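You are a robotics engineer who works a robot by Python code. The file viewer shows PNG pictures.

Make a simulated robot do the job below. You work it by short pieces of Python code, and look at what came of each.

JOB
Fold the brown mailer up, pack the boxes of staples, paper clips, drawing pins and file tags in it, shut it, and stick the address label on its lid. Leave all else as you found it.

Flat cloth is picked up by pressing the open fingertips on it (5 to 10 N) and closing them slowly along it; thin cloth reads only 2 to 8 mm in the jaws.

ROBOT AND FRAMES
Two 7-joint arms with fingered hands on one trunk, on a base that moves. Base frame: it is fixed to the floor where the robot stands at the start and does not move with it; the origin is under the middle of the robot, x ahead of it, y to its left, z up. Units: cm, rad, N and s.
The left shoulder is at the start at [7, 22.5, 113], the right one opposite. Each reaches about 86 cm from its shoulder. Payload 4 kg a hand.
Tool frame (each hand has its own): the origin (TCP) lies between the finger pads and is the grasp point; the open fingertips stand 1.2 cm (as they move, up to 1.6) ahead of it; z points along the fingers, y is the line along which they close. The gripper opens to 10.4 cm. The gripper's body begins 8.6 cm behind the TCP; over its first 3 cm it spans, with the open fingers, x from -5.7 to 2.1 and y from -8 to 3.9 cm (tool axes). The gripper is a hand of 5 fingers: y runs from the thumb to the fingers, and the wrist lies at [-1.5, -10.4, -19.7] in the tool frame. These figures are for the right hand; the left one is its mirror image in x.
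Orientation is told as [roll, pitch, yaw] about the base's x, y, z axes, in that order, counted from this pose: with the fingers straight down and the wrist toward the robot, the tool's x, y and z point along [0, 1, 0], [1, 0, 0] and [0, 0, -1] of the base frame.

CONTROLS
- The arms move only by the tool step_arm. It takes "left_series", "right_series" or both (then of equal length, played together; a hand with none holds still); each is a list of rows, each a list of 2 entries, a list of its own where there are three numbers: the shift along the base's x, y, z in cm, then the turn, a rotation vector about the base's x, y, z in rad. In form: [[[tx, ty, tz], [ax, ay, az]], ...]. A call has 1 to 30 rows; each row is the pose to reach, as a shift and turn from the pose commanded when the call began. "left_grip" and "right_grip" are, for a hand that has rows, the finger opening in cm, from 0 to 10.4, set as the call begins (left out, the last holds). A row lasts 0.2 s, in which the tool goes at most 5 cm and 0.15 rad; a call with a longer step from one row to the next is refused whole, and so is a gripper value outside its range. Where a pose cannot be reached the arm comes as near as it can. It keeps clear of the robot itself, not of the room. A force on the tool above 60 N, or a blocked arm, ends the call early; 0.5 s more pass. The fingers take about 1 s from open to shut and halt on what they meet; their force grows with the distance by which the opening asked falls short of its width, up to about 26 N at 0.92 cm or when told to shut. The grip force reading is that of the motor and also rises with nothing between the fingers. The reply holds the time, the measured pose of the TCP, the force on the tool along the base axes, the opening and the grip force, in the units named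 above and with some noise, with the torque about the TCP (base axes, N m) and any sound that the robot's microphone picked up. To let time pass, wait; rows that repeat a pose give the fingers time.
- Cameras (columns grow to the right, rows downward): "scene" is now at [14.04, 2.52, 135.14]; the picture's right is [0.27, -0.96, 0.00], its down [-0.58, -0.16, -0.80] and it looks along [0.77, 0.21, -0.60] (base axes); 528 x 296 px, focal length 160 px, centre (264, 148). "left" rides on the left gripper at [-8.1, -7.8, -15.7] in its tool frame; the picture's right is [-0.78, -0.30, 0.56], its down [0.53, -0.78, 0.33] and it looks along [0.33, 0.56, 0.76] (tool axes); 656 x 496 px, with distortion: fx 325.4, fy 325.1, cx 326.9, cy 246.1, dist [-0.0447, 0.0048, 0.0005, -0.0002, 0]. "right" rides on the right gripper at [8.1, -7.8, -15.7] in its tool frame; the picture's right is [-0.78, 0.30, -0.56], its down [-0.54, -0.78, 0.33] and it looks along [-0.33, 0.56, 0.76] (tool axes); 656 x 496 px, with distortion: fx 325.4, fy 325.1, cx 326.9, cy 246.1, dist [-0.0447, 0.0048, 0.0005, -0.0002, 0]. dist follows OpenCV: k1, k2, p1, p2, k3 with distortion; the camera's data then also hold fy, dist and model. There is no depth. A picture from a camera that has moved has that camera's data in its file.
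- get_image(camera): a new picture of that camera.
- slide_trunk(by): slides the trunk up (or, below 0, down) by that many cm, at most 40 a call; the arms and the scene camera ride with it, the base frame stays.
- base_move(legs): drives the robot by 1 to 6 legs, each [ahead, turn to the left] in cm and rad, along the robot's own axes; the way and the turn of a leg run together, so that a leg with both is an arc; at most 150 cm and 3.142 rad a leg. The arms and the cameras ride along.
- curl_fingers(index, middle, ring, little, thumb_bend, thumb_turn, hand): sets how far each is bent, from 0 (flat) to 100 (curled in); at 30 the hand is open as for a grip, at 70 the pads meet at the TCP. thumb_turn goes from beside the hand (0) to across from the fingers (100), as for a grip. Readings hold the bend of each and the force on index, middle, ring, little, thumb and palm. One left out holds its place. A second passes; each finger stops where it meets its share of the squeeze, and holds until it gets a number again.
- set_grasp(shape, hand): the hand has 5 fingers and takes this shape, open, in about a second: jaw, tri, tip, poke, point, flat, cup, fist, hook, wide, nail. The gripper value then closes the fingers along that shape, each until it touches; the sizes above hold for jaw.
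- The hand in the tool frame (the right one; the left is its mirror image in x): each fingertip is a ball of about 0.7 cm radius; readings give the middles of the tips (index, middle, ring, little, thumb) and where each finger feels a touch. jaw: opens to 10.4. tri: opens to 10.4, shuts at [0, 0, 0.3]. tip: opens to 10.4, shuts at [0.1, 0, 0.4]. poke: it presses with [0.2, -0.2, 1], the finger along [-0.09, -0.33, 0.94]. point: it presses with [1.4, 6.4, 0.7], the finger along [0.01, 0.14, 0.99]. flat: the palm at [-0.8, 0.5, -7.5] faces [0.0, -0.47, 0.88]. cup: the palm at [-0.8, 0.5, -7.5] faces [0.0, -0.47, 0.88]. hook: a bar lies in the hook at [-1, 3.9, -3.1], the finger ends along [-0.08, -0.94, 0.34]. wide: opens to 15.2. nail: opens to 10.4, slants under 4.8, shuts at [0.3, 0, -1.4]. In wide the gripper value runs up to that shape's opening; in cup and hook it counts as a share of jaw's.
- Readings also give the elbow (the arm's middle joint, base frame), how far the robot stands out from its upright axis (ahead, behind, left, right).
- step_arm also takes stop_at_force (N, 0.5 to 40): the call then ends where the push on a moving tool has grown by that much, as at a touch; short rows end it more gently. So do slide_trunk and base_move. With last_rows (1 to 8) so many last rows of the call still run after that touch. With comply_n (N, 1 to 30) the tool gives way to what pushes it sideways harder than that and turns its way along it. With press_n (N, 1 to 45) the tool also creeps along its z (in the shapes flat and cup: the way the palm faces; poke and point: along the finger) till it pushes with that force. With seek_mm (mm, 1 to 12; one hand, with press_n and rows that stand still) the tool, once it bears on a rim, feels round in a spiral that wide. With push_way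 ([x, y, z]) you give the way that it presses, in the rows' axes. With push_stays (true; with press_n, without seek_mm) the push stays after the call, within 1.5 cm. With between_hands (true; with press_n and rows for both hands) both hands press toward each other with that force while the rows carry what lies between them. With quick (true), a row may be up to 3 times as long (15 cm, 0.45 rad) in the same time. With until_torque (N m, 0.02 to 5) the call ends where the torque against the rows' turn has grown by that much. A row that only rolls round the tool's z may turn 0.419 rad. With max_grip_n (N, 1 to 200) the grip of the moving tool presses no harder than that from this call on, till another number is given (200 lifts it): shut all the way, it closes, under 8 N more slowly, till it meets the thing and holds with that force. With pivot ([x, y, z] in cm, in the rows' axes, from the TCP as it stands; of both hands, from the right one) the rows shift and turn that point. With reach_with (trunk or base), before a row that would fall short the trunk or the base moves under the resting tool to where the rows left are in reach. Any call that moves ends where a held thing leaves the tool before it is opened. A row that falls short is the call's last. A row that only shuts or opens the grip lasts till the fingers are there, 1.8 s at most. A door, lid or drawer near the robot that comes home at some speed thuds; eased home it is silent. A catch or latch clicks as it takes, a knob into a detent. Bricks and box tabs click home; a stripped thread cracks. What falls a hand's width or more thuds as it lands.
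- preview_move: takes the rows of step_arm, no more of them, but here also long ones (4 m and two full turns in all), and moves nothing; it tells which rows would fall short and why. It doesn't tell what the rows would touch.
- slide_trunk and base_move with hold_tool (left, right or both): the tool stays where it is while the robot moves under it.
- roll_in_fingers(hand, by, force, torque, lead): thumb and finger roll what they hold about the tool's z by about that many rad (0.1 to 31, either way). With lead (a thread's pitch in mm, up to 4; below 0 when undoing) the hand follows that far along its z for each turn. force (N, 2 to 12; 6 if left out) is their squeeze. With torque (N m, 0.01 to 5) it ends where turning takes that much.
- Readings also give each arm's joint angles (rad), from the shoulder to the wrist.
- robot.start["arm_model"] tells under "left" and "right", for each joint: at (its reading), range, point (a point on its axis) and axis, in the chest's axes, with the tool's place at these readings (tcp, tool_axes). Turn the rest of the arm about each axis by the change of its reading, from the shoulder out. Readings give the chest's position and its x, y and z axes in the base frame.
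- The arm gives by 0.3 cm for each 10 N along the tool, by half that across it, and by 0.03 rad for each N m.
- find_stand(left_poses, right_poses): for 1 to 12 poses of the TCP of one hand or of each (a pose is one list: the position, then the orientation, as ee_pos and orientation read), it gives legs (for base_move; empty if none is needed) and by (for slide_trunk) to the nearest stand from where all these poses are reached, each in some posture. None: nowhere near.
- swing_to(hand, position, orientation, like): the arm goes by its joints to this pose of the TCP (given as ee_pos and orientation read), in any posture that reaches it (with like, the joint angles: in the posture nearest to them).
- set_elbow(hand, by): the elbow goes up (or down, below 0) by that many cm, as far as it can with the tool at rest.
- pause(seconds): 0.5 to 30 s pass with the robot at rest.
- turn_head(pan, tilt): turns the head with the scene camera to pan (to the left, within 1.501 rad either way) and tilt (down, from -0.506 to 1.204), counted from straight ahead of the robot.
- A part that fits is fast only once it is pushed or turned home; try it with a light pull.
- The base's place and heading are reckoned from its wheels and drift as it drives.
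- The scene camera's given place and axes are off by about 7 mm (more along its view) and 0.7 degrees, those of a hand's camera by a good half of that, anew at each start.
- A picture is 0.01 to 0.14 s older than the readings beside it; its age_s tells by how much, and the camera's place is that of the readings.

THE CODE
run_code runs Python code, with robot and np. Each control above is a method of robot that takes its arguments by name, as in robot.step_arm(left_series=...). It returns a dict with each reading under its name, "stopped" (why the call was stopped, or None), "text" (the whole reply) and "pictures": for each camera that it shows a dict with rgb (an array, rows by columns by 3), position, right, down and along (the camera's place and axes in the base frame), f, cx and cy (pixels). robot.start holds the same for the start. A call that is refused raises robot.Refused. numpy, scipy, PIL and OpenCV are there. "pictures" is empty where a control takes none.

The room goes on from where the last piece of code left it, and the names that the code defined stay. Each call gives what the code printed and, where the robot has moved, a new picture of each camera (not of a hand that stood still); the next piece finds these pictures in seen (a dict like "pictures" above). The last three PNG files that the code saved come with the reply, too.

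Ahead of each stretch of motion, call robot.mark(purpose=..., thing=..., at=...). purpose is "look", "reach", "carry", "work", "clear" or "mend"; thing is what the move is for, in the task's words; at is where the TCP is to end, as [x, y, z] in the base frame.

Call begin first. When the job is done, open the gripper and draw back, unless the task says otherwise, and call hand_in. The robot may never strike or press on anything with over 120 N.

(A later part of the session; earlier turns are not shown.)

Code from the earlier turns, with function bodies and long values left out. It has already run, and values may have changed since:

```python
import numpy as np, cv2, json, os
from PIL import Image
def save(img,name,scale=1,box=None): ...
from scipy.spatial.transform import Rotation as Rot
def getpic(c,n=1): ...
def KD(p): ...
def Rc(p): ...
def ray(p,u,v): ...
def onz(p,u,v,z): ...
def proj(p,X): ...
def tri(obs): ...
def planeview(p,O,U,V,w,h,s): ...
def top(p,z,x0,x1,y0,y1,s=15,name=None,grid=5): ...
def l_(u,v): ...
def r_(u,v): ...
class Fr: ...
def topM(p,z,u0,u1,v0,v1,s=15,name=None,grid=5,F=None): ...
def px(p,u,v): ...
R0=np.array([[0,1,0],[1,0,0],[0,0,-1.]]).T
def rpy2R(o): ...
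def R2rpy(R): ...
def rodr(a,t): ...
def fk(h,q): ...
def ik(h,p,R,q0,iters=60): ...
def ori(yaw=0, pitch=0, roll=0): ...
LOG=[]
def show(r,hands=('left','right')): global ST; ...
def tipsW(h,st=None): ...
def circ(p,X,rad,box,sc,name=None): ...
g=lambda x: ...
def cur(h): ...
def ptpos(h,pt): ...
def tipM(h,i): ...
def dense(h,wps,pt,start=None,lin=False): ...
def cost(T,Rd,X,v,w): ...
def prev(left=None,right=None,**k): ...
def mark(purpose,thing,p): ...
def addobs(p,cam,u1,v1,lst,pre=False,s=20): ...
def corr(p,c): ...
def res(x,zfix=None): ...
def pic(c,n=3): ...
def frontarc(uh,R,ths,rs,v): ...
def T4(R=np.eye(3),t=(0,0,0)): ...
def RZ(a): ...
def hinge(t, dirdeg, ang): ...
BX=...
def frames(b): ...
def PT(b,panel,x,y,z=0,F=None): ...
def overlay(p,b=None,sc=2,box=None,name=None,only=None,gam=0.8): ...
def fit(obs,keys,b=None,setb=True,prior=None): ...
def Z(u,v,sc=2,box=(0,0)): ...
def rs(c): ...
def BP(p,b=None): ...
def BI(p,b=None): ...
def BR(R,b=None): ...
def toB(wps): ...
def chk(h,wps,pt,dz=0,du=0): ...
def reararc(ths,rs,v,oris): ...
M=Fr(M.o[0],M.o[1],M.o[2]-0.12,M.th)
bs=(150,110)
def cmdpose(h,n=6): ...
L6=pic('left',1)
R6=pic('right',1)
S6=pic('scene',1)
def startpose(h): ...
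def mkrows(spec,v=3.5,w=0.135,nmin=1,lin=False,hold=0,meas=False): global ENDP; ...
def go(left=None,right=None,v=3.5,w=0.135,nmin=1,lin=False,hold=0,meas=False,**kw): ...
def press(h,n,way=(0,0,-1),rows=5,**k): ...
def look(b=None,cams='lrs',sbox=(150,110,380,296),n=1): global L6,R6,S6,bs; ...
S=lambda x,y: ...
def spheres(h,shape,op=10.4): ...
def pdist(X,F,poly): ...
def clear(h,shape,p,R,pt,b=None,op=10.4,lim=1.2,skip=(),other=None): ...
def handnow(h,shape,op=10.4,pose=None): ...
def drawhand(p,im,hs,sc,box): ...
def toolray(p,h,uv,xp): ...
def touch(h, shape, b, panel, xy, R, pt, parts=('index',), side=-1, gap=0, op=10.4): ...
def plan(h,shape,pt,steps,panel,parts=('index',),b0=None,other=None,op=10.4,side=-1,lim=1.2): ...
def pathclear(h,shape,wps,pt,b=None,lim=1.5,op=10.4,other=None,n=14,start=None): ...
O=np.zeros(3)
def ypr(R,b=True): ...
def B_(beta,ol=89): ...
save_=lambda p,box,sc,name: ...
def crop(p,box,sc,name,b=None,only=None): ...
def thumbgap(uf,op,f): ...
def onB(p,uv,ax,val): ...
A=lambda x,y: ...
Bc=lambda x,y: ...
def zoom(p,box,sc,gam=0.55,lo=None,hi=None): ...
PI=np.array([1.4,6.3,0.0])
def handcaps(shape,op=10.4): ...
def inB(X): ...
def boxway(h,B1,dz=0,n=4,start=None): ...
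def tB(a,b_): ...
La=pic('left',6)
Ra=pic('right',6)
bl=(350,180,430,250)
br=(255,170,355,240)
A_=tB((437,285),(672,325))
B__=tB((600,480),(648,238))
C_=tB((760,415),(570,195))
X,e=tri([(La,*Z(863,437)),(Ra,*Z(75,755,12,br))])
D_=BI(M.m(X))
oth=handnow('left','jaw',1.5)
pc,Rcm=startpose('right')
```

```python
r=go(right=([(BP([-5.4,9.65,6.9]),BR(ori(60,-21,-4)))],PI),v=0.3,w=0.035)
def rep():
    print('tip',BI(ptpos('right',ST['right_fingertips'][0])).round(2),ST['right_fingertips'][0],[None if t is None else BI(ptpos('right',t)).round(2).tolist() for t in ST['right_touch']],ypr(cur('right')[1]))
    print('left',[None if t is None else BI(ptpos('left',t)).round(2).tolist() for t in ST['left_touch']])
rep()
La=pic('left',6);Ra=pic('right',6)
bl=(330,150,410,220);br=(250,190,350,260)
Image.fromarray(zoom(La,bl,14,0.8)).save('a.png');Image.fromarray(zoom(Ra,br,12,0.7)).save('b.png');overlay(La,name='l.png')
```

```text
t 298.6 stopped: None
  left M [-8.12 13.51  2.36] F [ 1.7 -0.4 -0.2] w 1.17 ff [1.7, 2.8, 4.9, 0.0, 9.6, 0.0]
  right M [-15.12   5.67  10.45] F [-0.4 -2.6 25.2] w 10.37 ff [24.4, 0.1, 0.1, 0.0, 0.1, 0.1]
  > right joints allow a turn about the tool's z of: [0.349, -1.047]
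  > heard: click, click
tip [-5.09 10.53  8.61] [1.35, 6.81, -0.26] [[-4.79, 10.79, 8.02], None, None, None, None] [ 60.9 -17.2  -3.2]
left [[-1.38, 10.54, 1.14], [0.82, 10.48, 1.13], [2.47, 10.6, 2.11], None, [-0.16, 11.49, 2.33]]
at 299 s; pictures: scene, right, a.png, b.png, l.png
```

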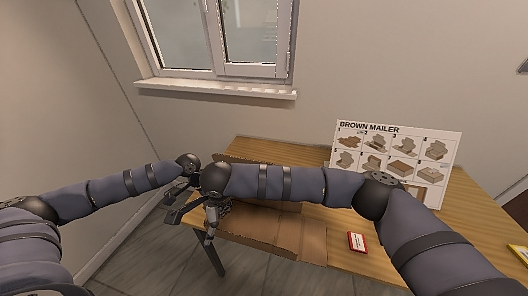

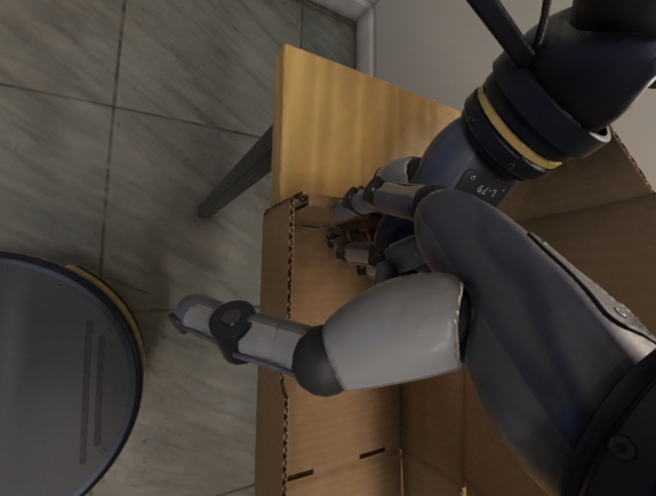

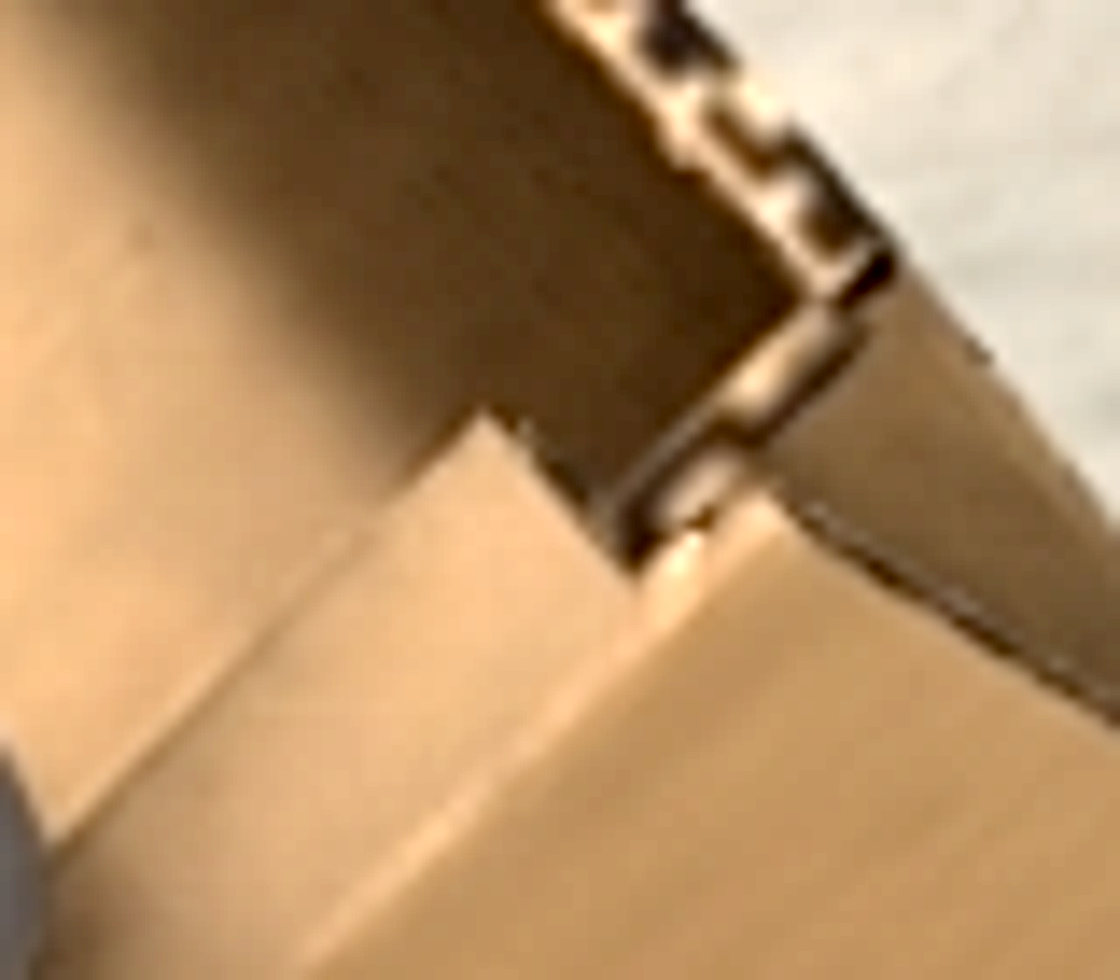

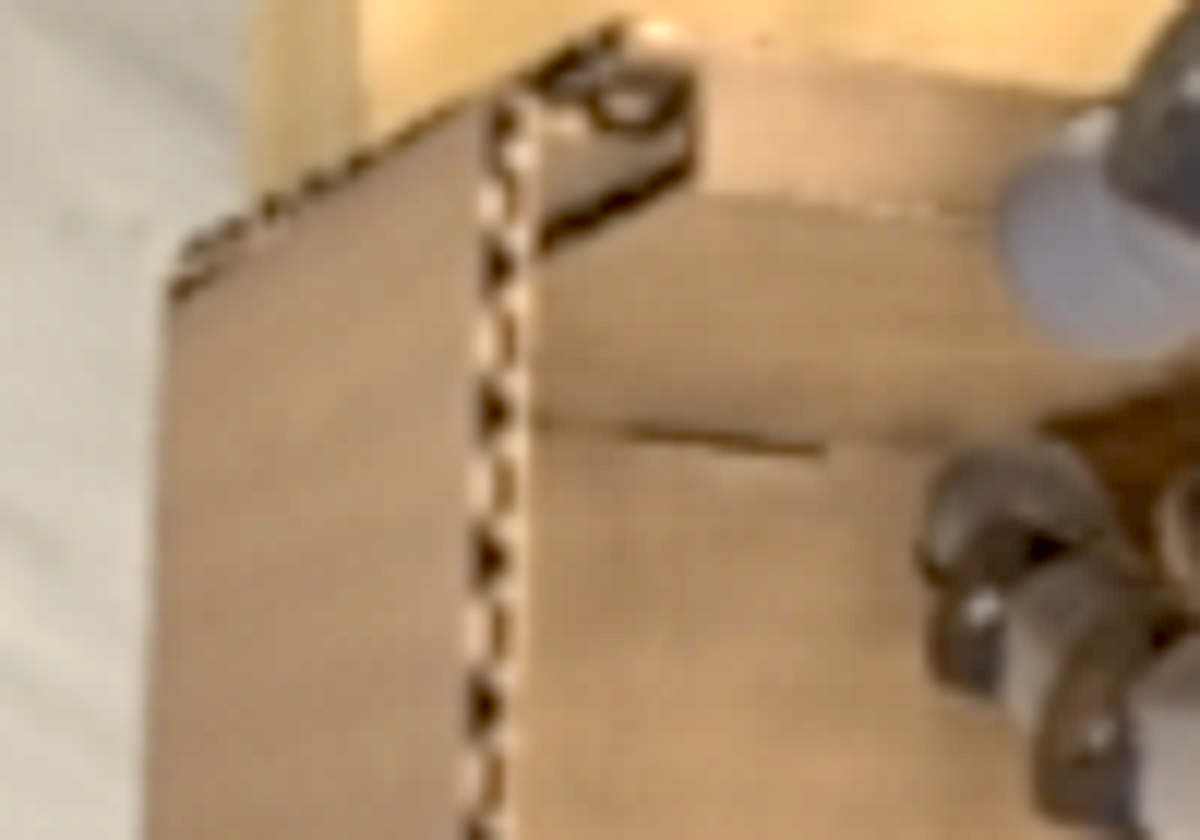

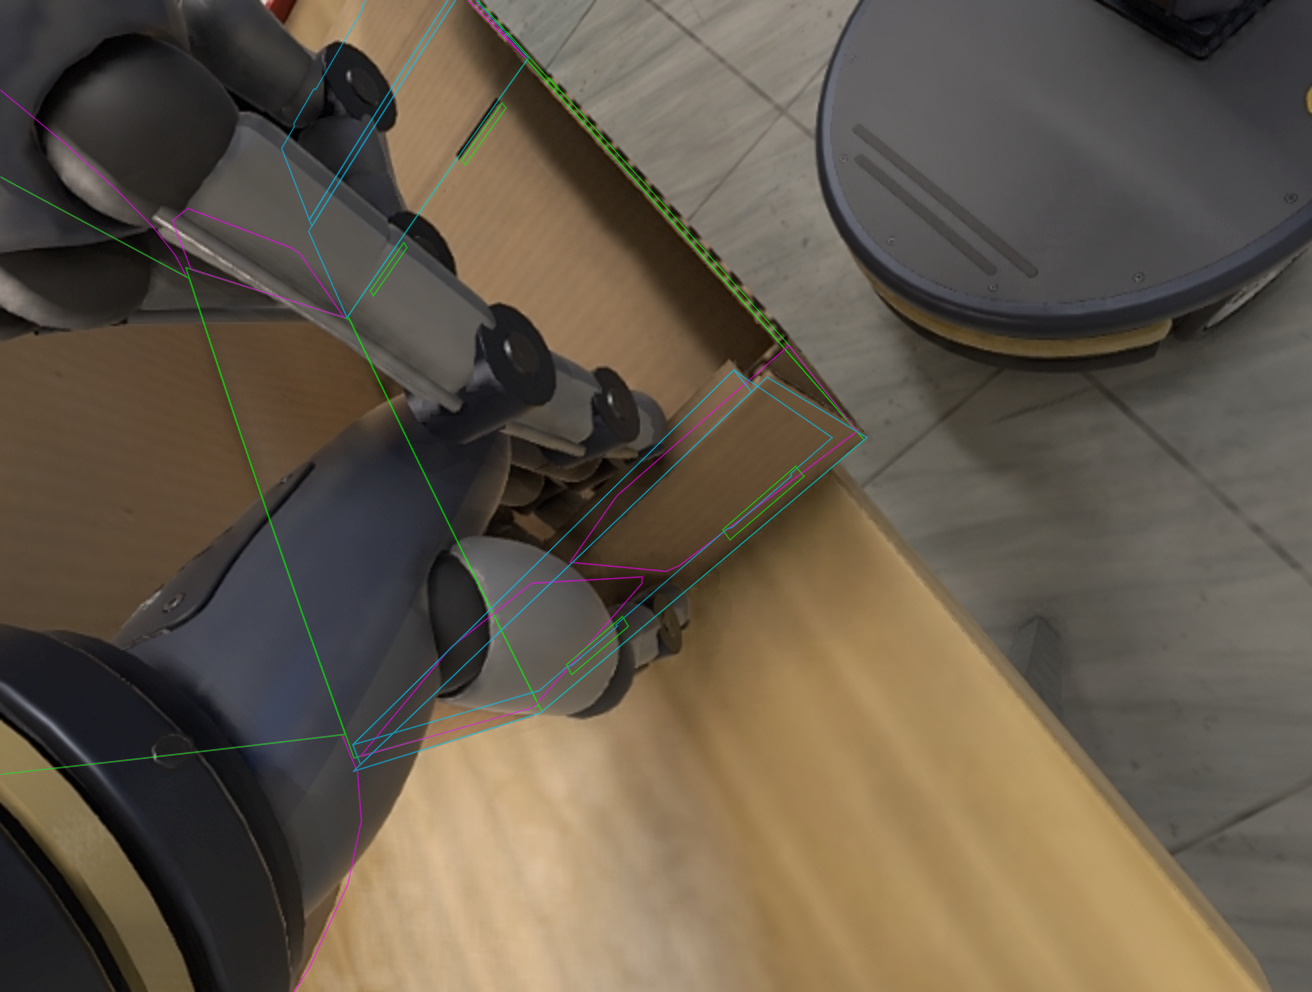

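```python
Bo={'u':-11.77,'v':0.68,'yaw':5.81}
for s in LOG:
    if 150<s['time_s']<266:
        o=[]
        for h in('left','right'):
            p=M.m(s[h+'_ee_pos']);R=M.R.T@rpy2R(s[h+'_orientation'])
            A=BR(np.eye(3),Bo).T@R@R0.T;y,pp,rr=Rot.from_matrix(A).as_euler('ZYX',degrees=True)
            o.append('%s tcp%s tip%s (%.0f %.0f %.0f) w%.1f F%s'%(h[0],BI(p,Bo).round(1),BI(p+R@np.array(s[h+'_fingertips'][0]),Bo).round(1),y,-pp,rr,s[h+'_width'],(np.array(s[h+'_ft_force'])@M.R).round(0)))
        print(s['time_s'],o[0],'|',o[1][:60],'S' if s['stopped'] else '')
```

```text
151.5 l tcp[-0.1 19.8  4.5] tip[-1.  10.4  3.7] (-93 -17 -0) w4.9 F[-1.  1. -0.] | r tcp[ 2.  -6.7  1.3] tip[ 1.9 -1.1  1.4] (84 3 12) w9.7 F[- 
153.1 l tcp[-0.8 17.7  4.9] tip[-3.3  7.9  4.3] (-95 -19 0) w5.1 F[1. 0. 1.] | r tcp[ 2.  -6.7  1.3] tip[ 1.9 -1.   1.5] (84 3 12) w9.8 F[- 
155.4 l tcp[-0.3 24.7  4. ] tip[-1.9 14.7  3.9] (-91 -14 0) w5.1 F[-0. -0. -0.] | r tcp[ 1.9 -6.8  1.3] tip[ 1.8 -1.1  1.5] (85 3 12) w9.4 F[- 
157.5 l tcp[16.5 26.   2.1] tip[13.  16.6  2.1] (-103 -14 -0) w5.1 F[-0.  1.  1.] | r tcp[ 1.9 -6.8  1.3] tip[ 1.7 -1.1  1.5] (85 3 12) w9.3 F[- 
161.2 l tcp[ 1.2 16.5  3.9] tip[5.6 7.6 3.6] (-61 -17 -0) w5.3 F[-1.  0.  0.] | r tcp[ 1.9 -6.8  1.3] tip[ 1.7 -1.1  1.5] (85 3 12) w9.3 F[- 
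162.9 l tcp[ 1.3 13.9  3.2] tip[6.2 5.7 2.4] (-48 -18 -0) w4.7 F[-1.  1.  0.] | r tcp[ 1.9 -6.8  1.3] tip[ 1.8 -1.1  1.5] (85 3 12) w9.4 F[- 
167.6 l tcp[ 2.3 13.9  3.1] tip[8.  4.9 3. ] (-48 -18 -0) w5.6 F[-0.  0. -1.] | r tcp[ 2.1 -6.8  1.4] tip[ 2.1 -1.1  1.5] (84 3 12) w9.3 F[  
169.7 l tcp[ 5.9 25.7  3.2] tip[ 5.  15.6  3.7] (-88 -12 -0) w5.2 F[ 1.  0. -0.] | r tcp[ 2.2 -6.8  1.4] tip[ 2.1 -1.1  1.6] (85 3 12) w9.3 F[  
173.5 l tcp[ 5.8 25.7  3.4] tip[ 4.9 15.8  3.7] (-88 -12 0) w5.1 F[-0. -0.  0.] | r tcp[ 1.9 -6.8  1.3] tip[ 1.8 -1.1  1.3] (85 3 5) w9.3 F[-1 
175.2 l tcp[18.3 17.5  1.5] tip[13.7  8.9  3.3] (-111 -3 0) w5.1 F[ 0.  1. -0.] | r tcp[ 1.9 -6.8  1.3] tip[ 1.8 -1.1  1.4] (85 3 5) w9.3 F[ 0 
177.5 l tcp[14.7 17.8  3.2] tip[10.2  9.2  5. ] (-111 -3 0) w5.0 F[ 2.  1. -0.] | r tcp[ 1.8 -6.8  1.3] tip[ 1.7 -1.1  1.3] (85 2 5) w9.3 F[-2 
180.4 l tcp[13.8 18.   3.3] tip[9.1 9.1 5.6] (-111 -3 0) w5.3 F[ 6.  2. -1.] | r tcp[ 1.7 -6.7  1.3] tip[ 1.5 -1.   1.3] (86 3 5) w9.3 F[-4 
184.9 l tcp[ 2.7 27.   4.4] tip[ 0.8 17.2  4.9] (-94 -11 1) w5.1 F[-0. -1. -0.] | r tcp[ 2.  -6.7  1.2] tip[ 1.8 -1.   1.2] (85 2 5) w9.4 F[ 2 
187.6 l tcp[-2.9 16.2  5.6] tip[-5.3  7.2  3.2] (-98 -28 -0) w4.9 F[ 0. -0. -0.] | r tcp[ 1.9 -6.7  1.2] tip[ 1.8 -1.   1.2] (85 2 5) w9.4 F[ 1 
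190.7 l tcp[-3.4 15.5  5.4] tip[-5.8  6.1  2.8] (-102 -30 0) w5.2 F[-0.  1. -0.] | r tcp[ 2.  -6.7  1.2] tip[ 1.8 -1.   1.2] (85 2 5) w9.3 F[ 2 
194.8 l tcp[-3.1 23.8  3.6] tip[-3.1 13.8  4. ] (-83 -12 0) w5.1 F[-0.  0.  0.] | r tcp[ 1.9 -6.7  1.2] tip[ 1.8 -1.   1.2] (85 2 5) w9.3 F[ 0 
196.6 l tcp[-14.2  19.6   3. ] tip[-12.   10.    4.5] (-70 -5 -0) w5.1 F[-0. -1.  0.] | r tcp[ 1.9 -6.7  1.2] tip[ 1.8 -1.   1.2] (85 2 5) w9.3 F[ 2 
199.5 l tcp[-10.5  19.4   4.2] tip[-8.3 10.3  5.3] (-70 -5 -0) w4.6 F[-2.  1.  0.] | r tcp[ 2.  -6.7  1.2] tip[ 1.8 -1.   1.2] (85 2 5) w9.3 F[ 1 
204.0 l tcp[-5.8 40.3 -1.7] tip[-6.5 31.3  2.8] (-87 12 -0) w5.1 F[-1. -0. -0.] | r tcp[ 2.  -6.7  1.2] tip[ 1.8 -1.   1.2] (85 2 5) w9.4 F[ 2 
205.0 l tcp[-5.8 40.3 -1.7] tip[-6.2 34.2 -0.5] (-86 12 -0) w9.3 F[1. 1. 0.] | r tcp[ 2.  -6.7  1.2] tip[ 1.8 -1.   1.2] (85 2 5) w9.4 F[ 1 
206.3 l tcp[-5.6 40.4 -1.6] tip[-6.1 33.6  0.1] (-86 12 -0) w11.5 F[-1. -0. -0.] | r tcp[ 1.9 -6.7  1.2] tip[ 1.8 -1.   1.2] (85 2 5) w9.3 F[ 1 
207.8 l tcp[-5.5 35.2 -7. ] tip[-6.1 27.3 -4.2] (-86 12 -0) w12.9 F[ 1. -1.  0.] | r tcp[ 1.9 -6.7  1.2] tip[ 1.8 -1.   1.2] (85 2 5) w9.3 F[ 1 
209.0 l tcp[-5.5 35.2 -7. ] tip[-6.1 26.5 -3.2] (-86 12 -0) w13.9 F[-0.  1. -0.] | r tcp[ 2.  -6.7  1.2] tip[ 1.9 -1.   1.3] (85 2 7) w9.4 F[ 1 
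211.9 l tcp[-2.6 29.5  7.9] tip[-4.2 19.9 12.3] (-90 8 0) w15.0 F[-1.  1. -0.] | r tcp[ 2.  -6.7  1.2] tip[ 1.9 -1.   1.3] (85 2 7) w9.4 F[ 2 
218.7 l tcp[-1.4 20.6 11. ] tip[-2.6 11.  14.6] (-90 5 -0) w14.7 F[-1.  2.  0.] | r tcp[ 2.  -6.7  1.2] tip[ 1.9 -1.   1.2] (85 2 7) w9.3 F[ 2 
219.9 l tcp[-1.4 20.6 11. ] tip[-2.5 10.6 15.3] (-90 5 -0) w15.2 F[-0.  0.  0.] | r tcp[ 1.9 -6.6  1.1] tip[ 1.7 -0.9  1.1] (85 2 1) w9.4 F[ 1 
221.4 l tcp[-2.3 15.2 13.1] tip[-2.9 11.3 13.6] (-90 13 0) w6.5 F[-0.  1.  0.] | r tcp[ 1.9 -6.6  1.1] tip[ 1.7 -0.9  1. ] (85 2 1) w9.3 F[ 2 
225.9 l tcp[-1.5  9.9  7.8] tip[-2.   5.9  8. ] (-90 8 1) w6.7 F[-4.  1. 24.] | r tcp[ 1.7 -6.7  1.1] tip[ 1.6 -1.1  1.1] (85 2 0) w9.3 F[ 2 
228.9 l tcp[-1.5  9.9  8.3] tip[-2.   5.9  8.7] (-89 12 0) w6.3 F[ 1. -2.  3.] | r tcp[ 1.8 -6.8  1.3] tip[ 1.7 -1.1  1.3] (85 2 1) w9.3 F[-0 
238.3 l tcp[-1.5 10.   8. ] tip[-2.   5.7  8.3] (-89 11 12) w6.7 F[-1. -1.  2.] | r tcp[ 1.8 -6.8  1.3] tip[ 1.7 -1.1  1.2] (85 2 1) w9.3 F[ 1 
239.9 l tcp[-1.4 10.1  8.1] tip[-1.9  6.   8.4] (-89 11 12) w6.7 F[ 0. -1.  3.] | r tcp[ 1.4 -7.1  3.9] tip[ 1.2 -1.5  4. ] (85 3 -2) w10.0 F[ 
242.9 l tcp[-1.4 10.   7.9] tip[-1.8  6.   8.1] (-89 11 12) w6.6 F[0. 0. 1.] | r tcp[11.9 -8.1 16.5] tip[11.  -6.5 16.9] (102 25 -0) w1.9 F 
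244.4 l tcp[-1.4 10.   7.9] tip[-1.9  6.   8.1] (-89 11 12) w6.6 F[ 0. -1.  1.] | r tcp[ 7.4 -8.1 16.7] tip[ 6.4 -6.5 17.1] (103 25 -0) w1.9 F 
246.5 l tcp[-1.4 10.   7.9] tip[-1.9  5.9  8.1] (-89 11 12) w6.6 F[0. 0. 2.] | r tcp[  2.1 -22.1  14.6] tip[  2.1 -20.2  14.4] (72 8 0) w1. 
250.2 l tcp[-1.4 10.   7.9] tip[-1.8  6.   8. ] (-89 11 12) w6.7 F[-1.  0.  1.] | r tcp[-6.1 -4.9  3.7] tip[-0.8 -4.4  1.3] (0 -21 0) w9.7 F[- 
251.5 l tcp[-1.4 10.   7.9] tip[-1.9  6.   8.2] (-89 11 12) w6.6 F[1. 1. 1.] | r tcp[-5.9 -5.   3.4] tip[-0.6 -4.4  1. ] (0 -20 0) w9.6 F[  
253.0 l tcp[-1.4 10.   7.9] tip[-1.9  6.   8.3] (-89 11 12) w6.6 F[ 0. -1.  0.] | r tcp[-5.2 -5.   3.4] tip[-0.8 -4.4  1. ] (0 -23 0) w9.1 F[  
255.1 l tcp[-1.3 11.5  4.9] tip[-1.9  7.2  4.5] (-90 2 8) w6.8 F[ 0. -3.  0.] | r tcp[-5.1 -4.9  3.3] tip[-0.9 -4.3  0.9] (0 -23 0) w8.8 F[  
257.8 l tcp[-1.4 11.6  3.2] tip[-2.   7.3  2.7] (-90 -0 6) w4.7 F[-1. -1.  2.] | r tcp[-5.2 -4.9  3.3] tip[-1.  -4.4  0.8] (0 -23 0) w8.8 F[  
260.1 l tcp[-1.4 11.9  3.1] tip[-2.   8.7  2.6] (-90 -1 6) w3.1 F[-1.  7.  1.] | r tcp[-5.2 -4.9  3.3] tip[-1.  -4.4  0.8] (-0 -23 0) w8.8 F[ 
262.1 l tcp[-1.4 12.5  3.2] tip[-1.9 10.3  2.8] (-90 -1 6) w1.4 F[-2. 11.  2.] | r tcp[-5.3 -5.   3.4] tip[-1.2 -4.6  0.9] (-0 -23 -0) w8.8 F 
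263.6 l tcp[-1.5 12.7  3.2] tip[-2.1 10.4  2.8] (-90 -0 6) w1.0 F[-1.  4.  2.] | r tcp[-5.3 -5.1  3.4] tip[-1.2 -4.6  0.9] (0 -23 -0) w8.8 F[ 
265.3 l tcp[-1.3 12.7  2.7] tip[-1.9 10.5  2.3] (-90 0 6) w1.0 F[-1.  5. 20.] | r tcp[-5.4 -5.1  3.4] tip[-1.2 -4.5  0.9] (0 -23 -0) w9.3 F[
at 299 s; pictures: none, as the robot has not moved
```

```python
BX.update(v=1.27,ol=90,dl=-10)
for ro,uu in[(-6,0),(-8,-0.2),(-10,-0.5)]:
    p=BP([uu,8.4,3.3]);R=BR(ori(-90,-23,ro))
    print(ro,uu,clear('left','jaw',p,R,O,{**BX,'r':86,'lid':4,'dl':0},op=10.4,lim=1.5),end=' ');chk('left',[(p,R)],O)
wl=toB([([-0.3,10.5,3.3],ori(-92,-18,-1)),([-0.3,8.4,3.7],ori(-90,-23,-8))])
pathclear('left','jaw',wl,O,op=9,start=cur('left'),lim=1.0)
t0=BI(ptpos('right',PI))
wr=toB([([t0[0]-0.4,t0[1]-0.8,11],ori(58,-18,-3)),([-5,0,13.5],ori(42,-16,5)),([0,-22,13],ori(12,-18,24))])
pathclear('right','point0',wr,PI,start=cur('right'),other=handnow('left','jaw',1.5));chk('right',wr,PI)
```

```text
-6 0 {'ftip/base': -0.4, 'ftip/table': -0.2, 'ttip/ol': -0.0, 'ttip/sl': -0.0, 'thumb/ol': 0.3, 'thumb/sl': 0.3, 'ttip/il': 0.5, 'thumb/il': 0.5, 'wrist/t': 0.8, 'wrist/lid': 1.1, 'ttip/efl': 1.4, 'wrist/dl': 1.4, 'palm/lid': 1.5} ['d41 m0.60']
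-8 -0.2 {'ftip/base': -0.4, 'ftip/table': -0.2, 'ttip/ol': -0.0, 'ttip/sl': -0.0, 'thumb/ol': 0.2, 'thumb/sl': 0.2, 'wrist/t': 0.3, 'ttip/il': 0.5, 'thumb/il': 0.5, 'wrist/lid': 0.7, 'wrist/dl': 0.9, 'palm/lid': 1.2, 'ttip/efl': 1.3, 'fing/lid': 1.4} ['d41 m0.59']
-10 -0.5 {'ftip/base': -0.4, 'ftip/table': -0.3, 'wrist/t': -0.1, 'ttip/ol': -0.0, 'ttip/sl': -0.0, 'thumb/ol': 0.2, 'thumb/sl': 0.2, 'wrist/lid': 0.3, 'ttip/il': 0.5, 'thumb/il': 0.5, 'wrist/dl': 0.6, 'palm/lid': 1.1, 'ttip/efl': 1.2, 'fing/lid': 1.5} ['d42 m0.58']
clearance {'ftip/base': (-0.1, 0.04), 'ftip/table': (0.1, 0.04), 'wrist/dl': (-2.0, 0.81), 'palm/dl': (-0.3, 0.59), 'palm/lid': (-1.4, 1.0), 'wrist/lid': (-3.0, 1.0), 'wrist/t': (-3.7, 1.0), 'fing/lid': (0.3, 1.0), 'ttip/ol': (-0.2, 1.0), 'thumb/ol': (0.5, 0.89), 'ttip/sl': (-0.2, 1.0), 'thumb/sl': (0.5, 0.89), 'ttip/il': (0.3, 1.0), 'thumb/il': (0.6, 1.0), 'ttip/efl': (1.0, 1.0)}
clearance {'index/hand': (1.3, 0.04), 'index/sl': (1.4, 0.04), 'index/il': (1.4, 0.04)}
['d48 m0.16', 'd39 m0.48', 'd27 m0.12']
at 299 s; pictures: none, as the robot has not moved
```

```python
Bp={**BX,'r':86,'f':84.5,'lid':3,'dl':0,'dr':0}
pl=BP([-0.3,8.8,3.7]);Rl=BR(ori(-90,-23,-9));oth=handnow('left','jaw',10.4,(pl,Rl))
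print('rear');
we=plan('right','point0',PI,[({'err':-8},(5.4,4.6),(95,8,0),0.7),({'err':20},(5.4,4.6),(90,8,0)),({'err':55},(5.4,4.6),(75,8,0)),({'err':90},(5.4,4.6),(60,6,0)),({'err':125},(5.4,4.6),(50,4,0)),({'err':160},(5.4,4.6),(45,2,0))],'err',b0=Bp,other=oth);chk('right',we,PI)
print('front')
wf=plan('right','point0',PI,[({'efr':0},(5.4,-4.8),(72,0,0),0.7),({'efr':25},(5.4,-4.8),(75,0,0)),({'efr':55},(5.4,-4.8),(80,0,0)),({'efr':90},(5.4,-4.8),(85,0,0)),({'efr':125},(5.4,-4.8),(90,-2,0)),({'efr':160},(5.4,-4.8),(92,-4,0))],'efr',b0={**Bp,'err':88},other=oth);chk('right',wf,PI)
wr=toB([([t0[0]-0.4,t0[1]-0.8,11],ori(58,-18,-3)),([-5,0,13.5],ori(60,-10,0)),([-3,-16,13],ori(72,2,0)),([3,-23,10],ori(86,8,0))])
pathclear('right','point0',wr,PI,start=cur('right'),other=handnow('left','jaw',1.5));chk('right',wr,PI)
```

```text
rear
{'err': -8} [ 10.3 -16.3   4.5] {'index/err': 0.7}
{'err': 20} [  6.9 -16.5   4.8] {'index/err': -0.0}
{'err': 55} [  4. -15.   5.] {'index/err': -0.0}
{'err': 90} [  2.6 -12.    5.1] {'index/err': -0.0}
{'err': 125} [ 3.1 -8.8  5. ] {'index/err': -0.0}
{'err': 160} [ 5.4 -6.4  4.9] {'index/err': -0.0, 'palm/dr': 1.1, 'fist/dr': 1.1}
['d52 m0.93', 'd47 m0.88', 'd39 m0.57', 'd35 m0.39', 'd35 m0.39', 'd38 m0.50']
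front
{'efr': 0} [ -9.8 -16.6   4.7] {'index/efr': 0.7}
{'efr': 25} [ -6.6 -16.4   5. ] {'index/efr': -0.0}
{'efr': 55} [ -4.2 -15.    5.2] {'index/efr': -0.0}
{'efr': 90} [ -2.7 -12.    5.4] {'index/efr': -0.0}
{'efr': 125} [-3.3 -8.8  5.3] {'index/efr': -0.0}
{'efr': 160} [-5.5 -6.4  5.1] {'index/efr': -0.0, 'thumb/efr': 1.0}
['d26 m0.08', 'd30 m0.20', 'd33 m0.34', 'd37 m0.47', 'd39 m0.56', 'd39 m0.55']
clearance {'index/hand': (1.3, 0.04), 'index/sl': (1.5, 0.04), 'index/il': (1.5, 0.04)}
['d48 m0.16', 'd38 m0.51', 'd30 m0.22', 'd40 m0.60']
at 299 s; pictures: none, as the robot has not moved
```

```python
wl=toB([([-0.3,11.0,3.5],ori(-93,-17,0)),([-0.3,8.8,3.95],ori(-90,-23,-8))])
mark('reach','right rear ear of the mailer',wr[-1][0]-wr[-1][1]@PI)
r=go(left=(wl,O),right=(wr,PI),meas=True,left_grip=10.4)
print([BI(ptpos('left',t)).round(1).tolist() for t in ST['left_fingertips']])
look(BX)
```

```text
t 302.3 stopped: None
  left M [-8.21 10.18  3.89] F [ 0.5 -0.5  0.3] w 9.84 ff [0.1, 0.0, 0.1, 0.0, 0.0, 0.0]
  right M [ -4.54 -28.38   7.85] F [0.  0.3 0.4] w 10.11 ff [0.1, 0.0, 0.1, 0.0, 0.0, 0.1]
  > left joints allow a turn about the tool's z of: [2.618, -1.92]
  > right joints allow a turn about the tool's z of: [2.967, -2.793]
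[[-0.9, 3.6, 1.5], [0.9, 3.6, 1.1], [2.5, 3.6, 1.2], [4.3, 3.2, 2.9], [-0.4, 14.5, 6.0]]
at 302 s; pictures: scene, right, left, l.png, r.png, s.png
```

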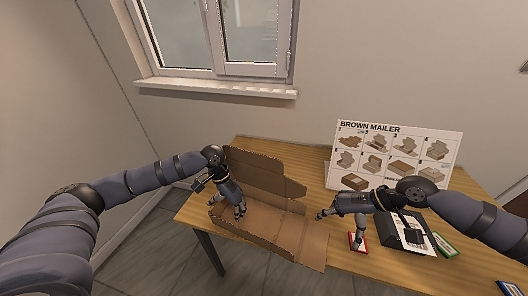

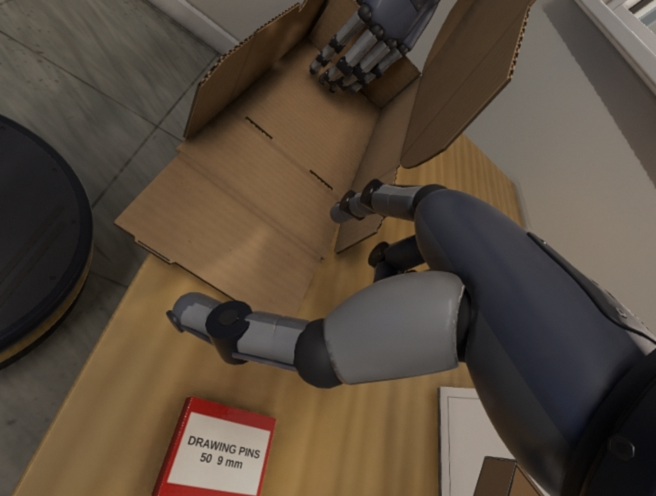

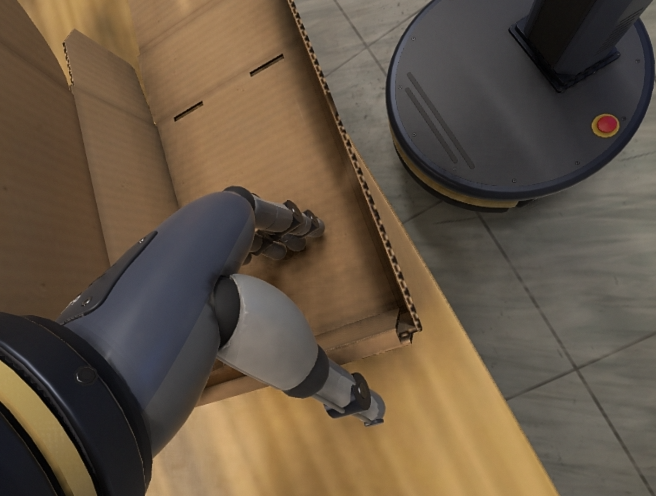

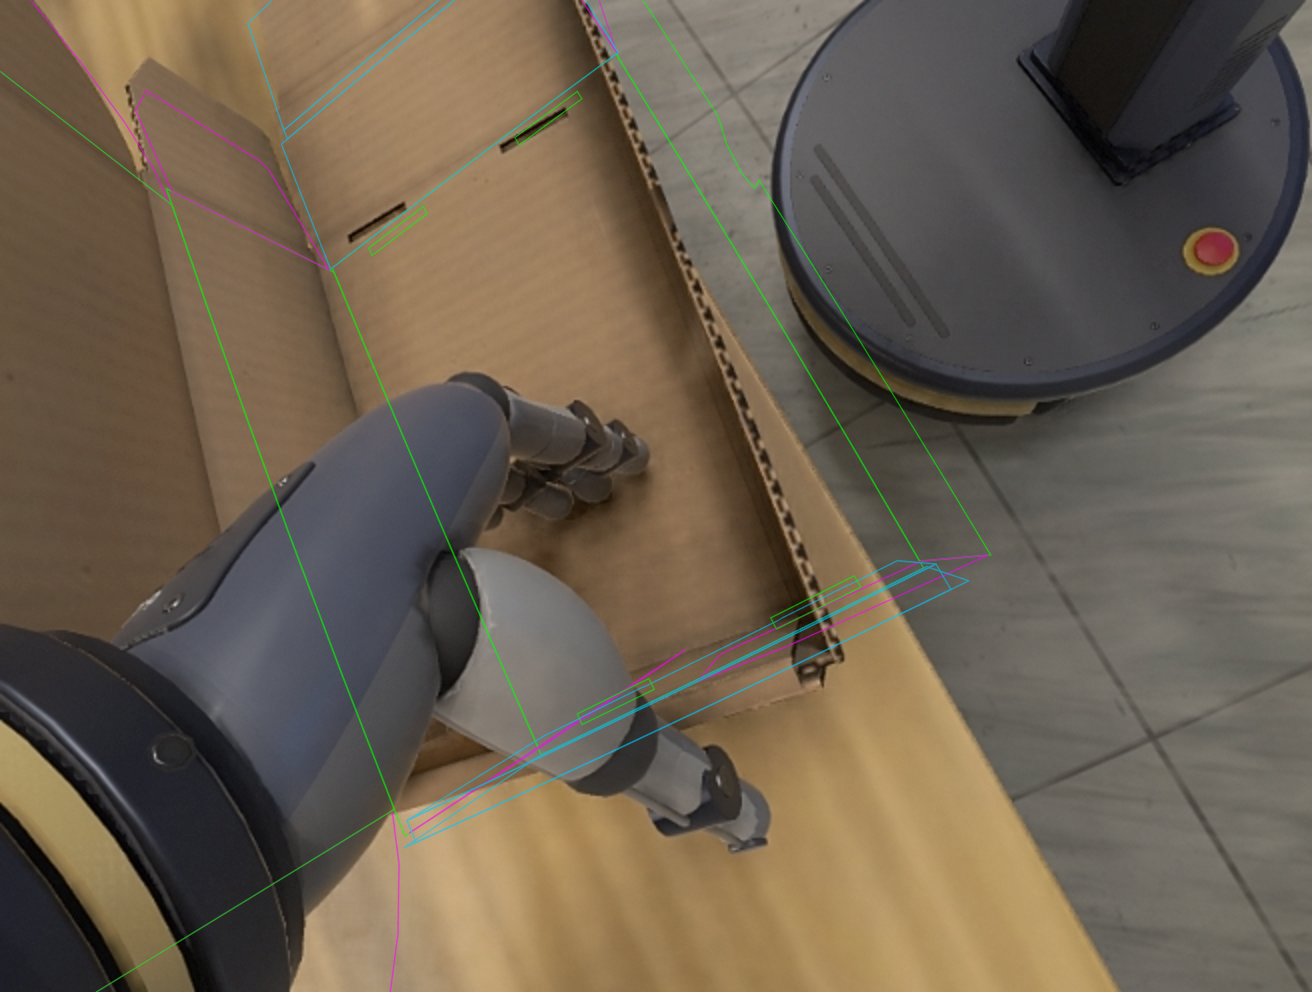

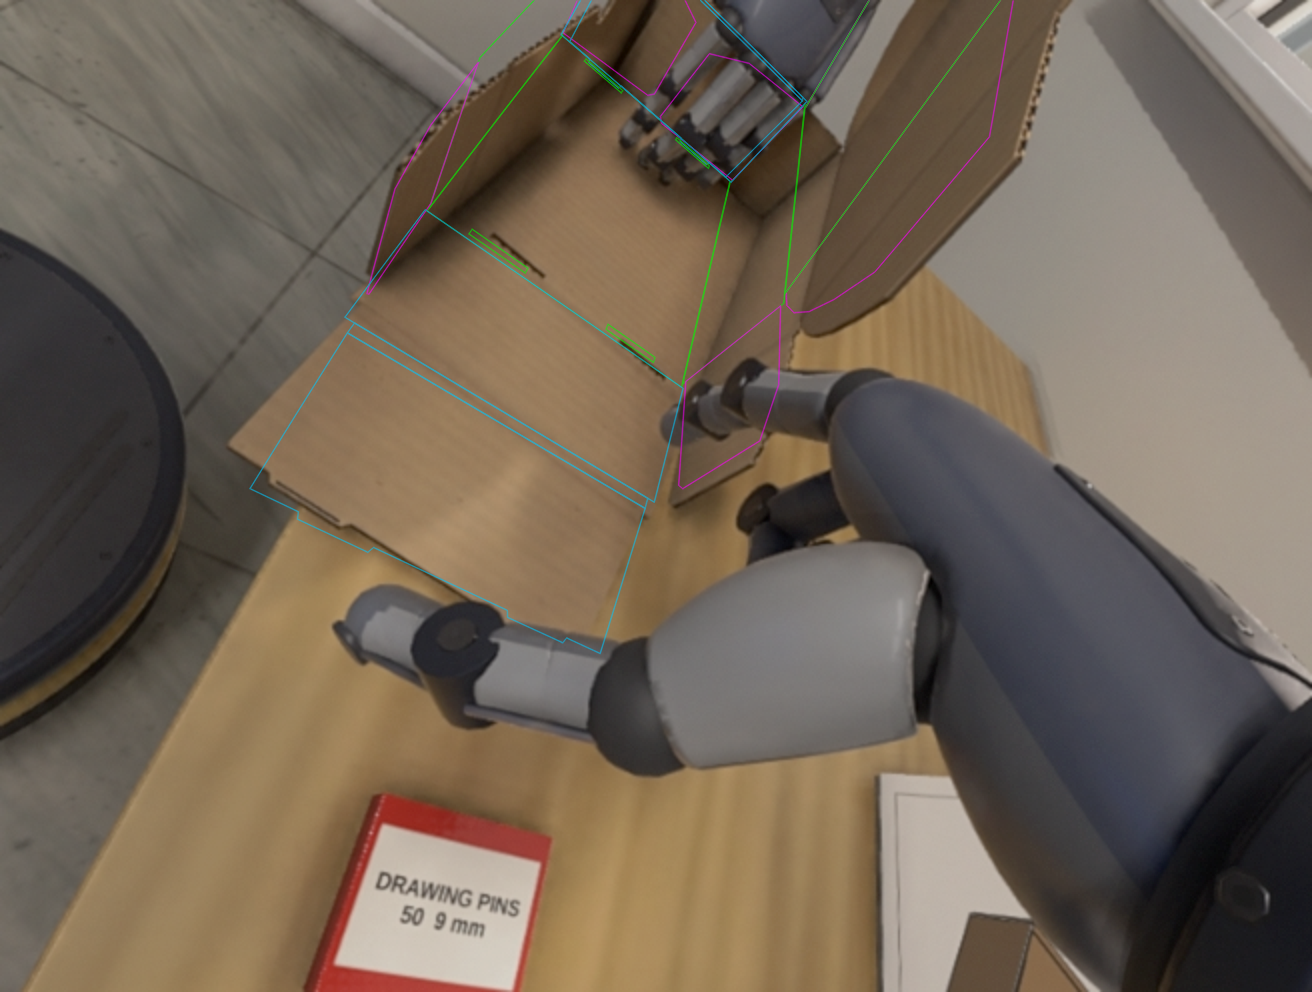

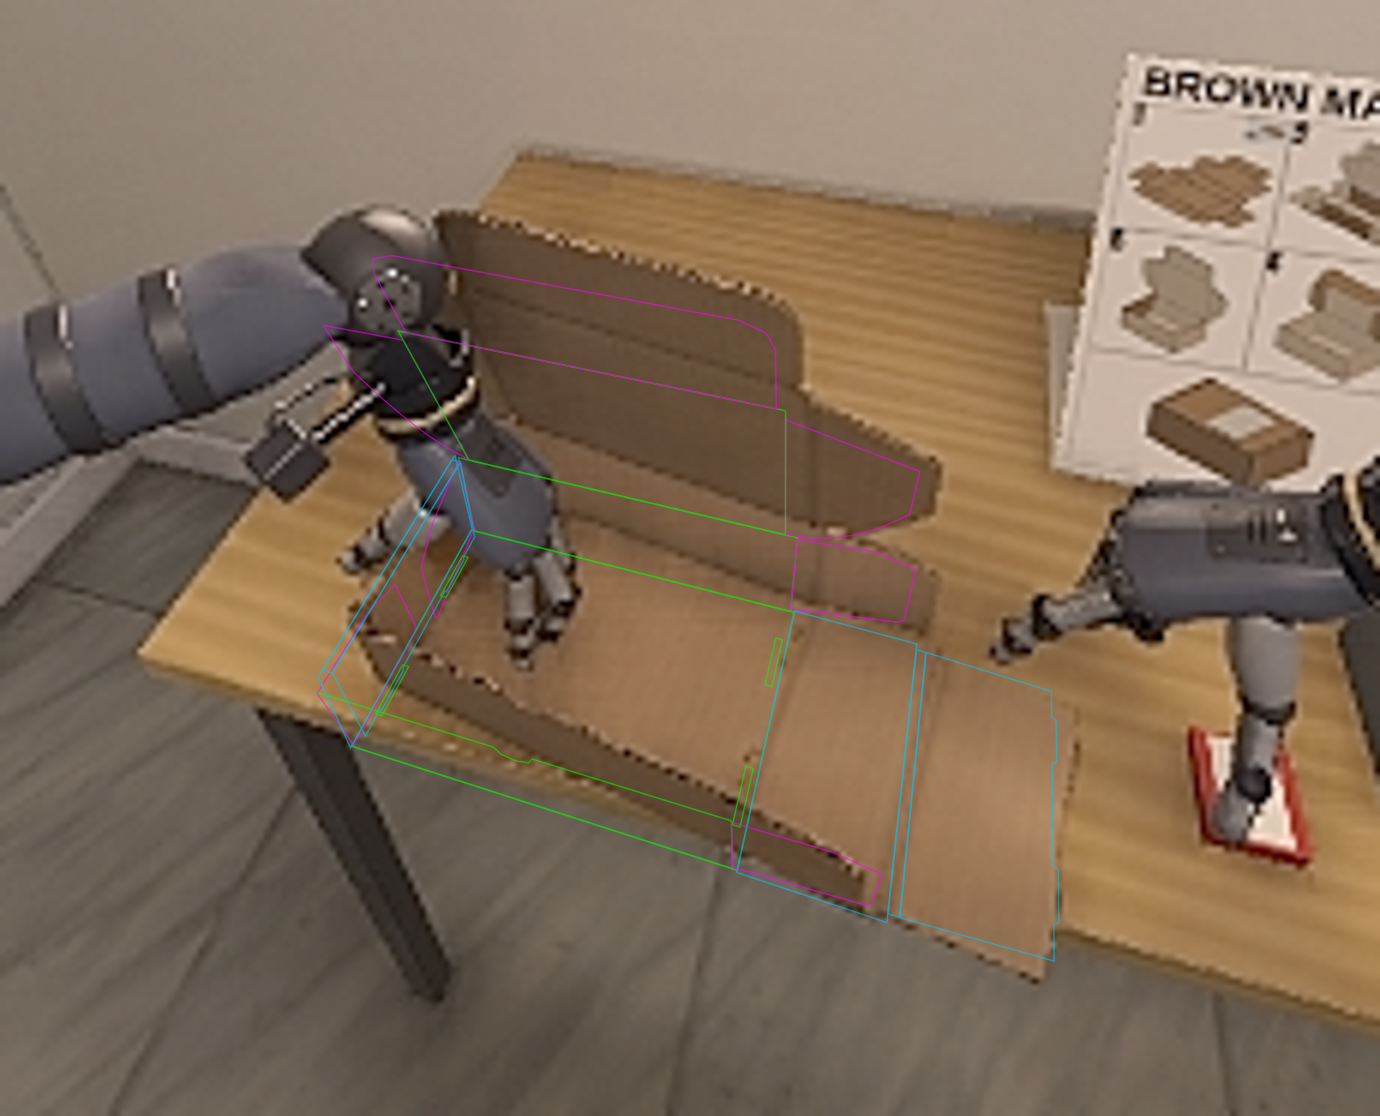

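```python
obs=[(L6,'base',(5.6,-10.89),Z(349,240)),(L6,'base',(2.46,-10.89),Z(405,206)),(L6,'base',(-2.46,-10.89),Z(501,150)),(L6,'base',(-5.6,-10.89),Z(566,111)),
(L6,'f',(7.65,-11.2),Z(838,658)),(L6,'f',[(7.65,-11.2),(7.65,11.2)],Z(588,10)),(L6,'f',[(7.65,-11.2),(7.65,11.2)],Z(715,330)),
(L6,'base',[(7.55,-11.2),(7.55,11.2)],Z(355,410)),(L6,'r',[(7.65,-11.2),(7.65,11.2)],Z(219,520)),(L6,'r',(7.65,-11.2),Z(145,175)),(L6,'err',(7.15,5.95),Z(127,85)),
(R6,'base',(-5.6,-10.89),Z(492,235)),(R6,'base',(-2.46,-10.89),Z(544,276)),(R6,'base',(2.46,-10.89),Z(620,341)),(R6,'base',(5.6,-10.89),Z(664,376)),
(R6,'ir',(7.5,-7.03),Z(229,446)),(R6,'err',(7.15,5.95),Z(753,464)),(R6,'efr',(7.15,-5.95),Z(369,271)),(R6,'dr',(6.7,6.6),Z(1020,158)),
(S6,'ir',(7.5,-7.03),S(1042,980)),(S6,'efr',(7.15,-5.95),S(868,878)),(S6,'t',(7.0,8.4),S(462,212)),(S6,'lid',(15,-10.46),S(808,388)),(S6,'dr',(6.7,11.73),S(942,462))]
fit(obs,['u','v','yaw','f','r','lid','efr','err','dr'])
overlay(L6,name='l.png');overlay(R6,name='r.png');overlay(S6,sc=6,box=bs,name='s.png')
print(BI(cur('left')[0]),ypr(cur('left')[1]),[BI(ptpos('left',t)).round(1).tolist() for t in ST['left_fingertips']])
print(clear('left','jaw',*cur('left'),O,op=10.4,lim=1.5))
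for y in(-7.03,): print(PT(BX,'ir',7.5,y),PT(BX,'ir',0,-7.35),PT(BX,'orr',0,-7.75))
```

```text
{'u': -6.14, 'v': 0.71, 'yaw': -7.33, 'f': 87.09, 'r': 89.22, 'lid': 25.18, 'efr': 4.92, 'err': -12.74, 'dr': -118.23} res [ 0.8  0.4  0.9  1.   7.3  6.3  2.   2.1  1.9  2.1  5.7  3.9  4.   2.9  2.8  8.6  6.3 45.8 28.7  0.7  3.9 17.1 11.4 33.9]
[-3.264  9.131  3.891] [-83.4 -22.8  -8.2] [[-3.3, 3.8, 1.5], [-1.5, 4.0, 1.1], [0.0, 4.2, 1.2], [1.9, 4.0, 2.9], [-4.0, 14.6, 6.0]]
{'wrist/t': -2.9, 'wrist/lid': -2.4, 'wrist/dl': -1.8, 'palm/lid': -0.7, 'palm/dl': -0.2, 'ftip/base': 0.2, 'ftip/table': 0.4, 'ttip/ol': 0.9, 'ttip/sl': 0.9, 'thumb/ol': 1.1, 'thumb/sl': 1.1, 'ttip/il': 1.4, 'ttip/efl': 1.5, 'thumb/il': 1.5}
[-16.599 -25.515  -0.32 ] [-15.96  -18.038  -0.126] [-15.285  -9.658   0.09 ]
at 302 s; pictures: l.png, r.png, s.png
```

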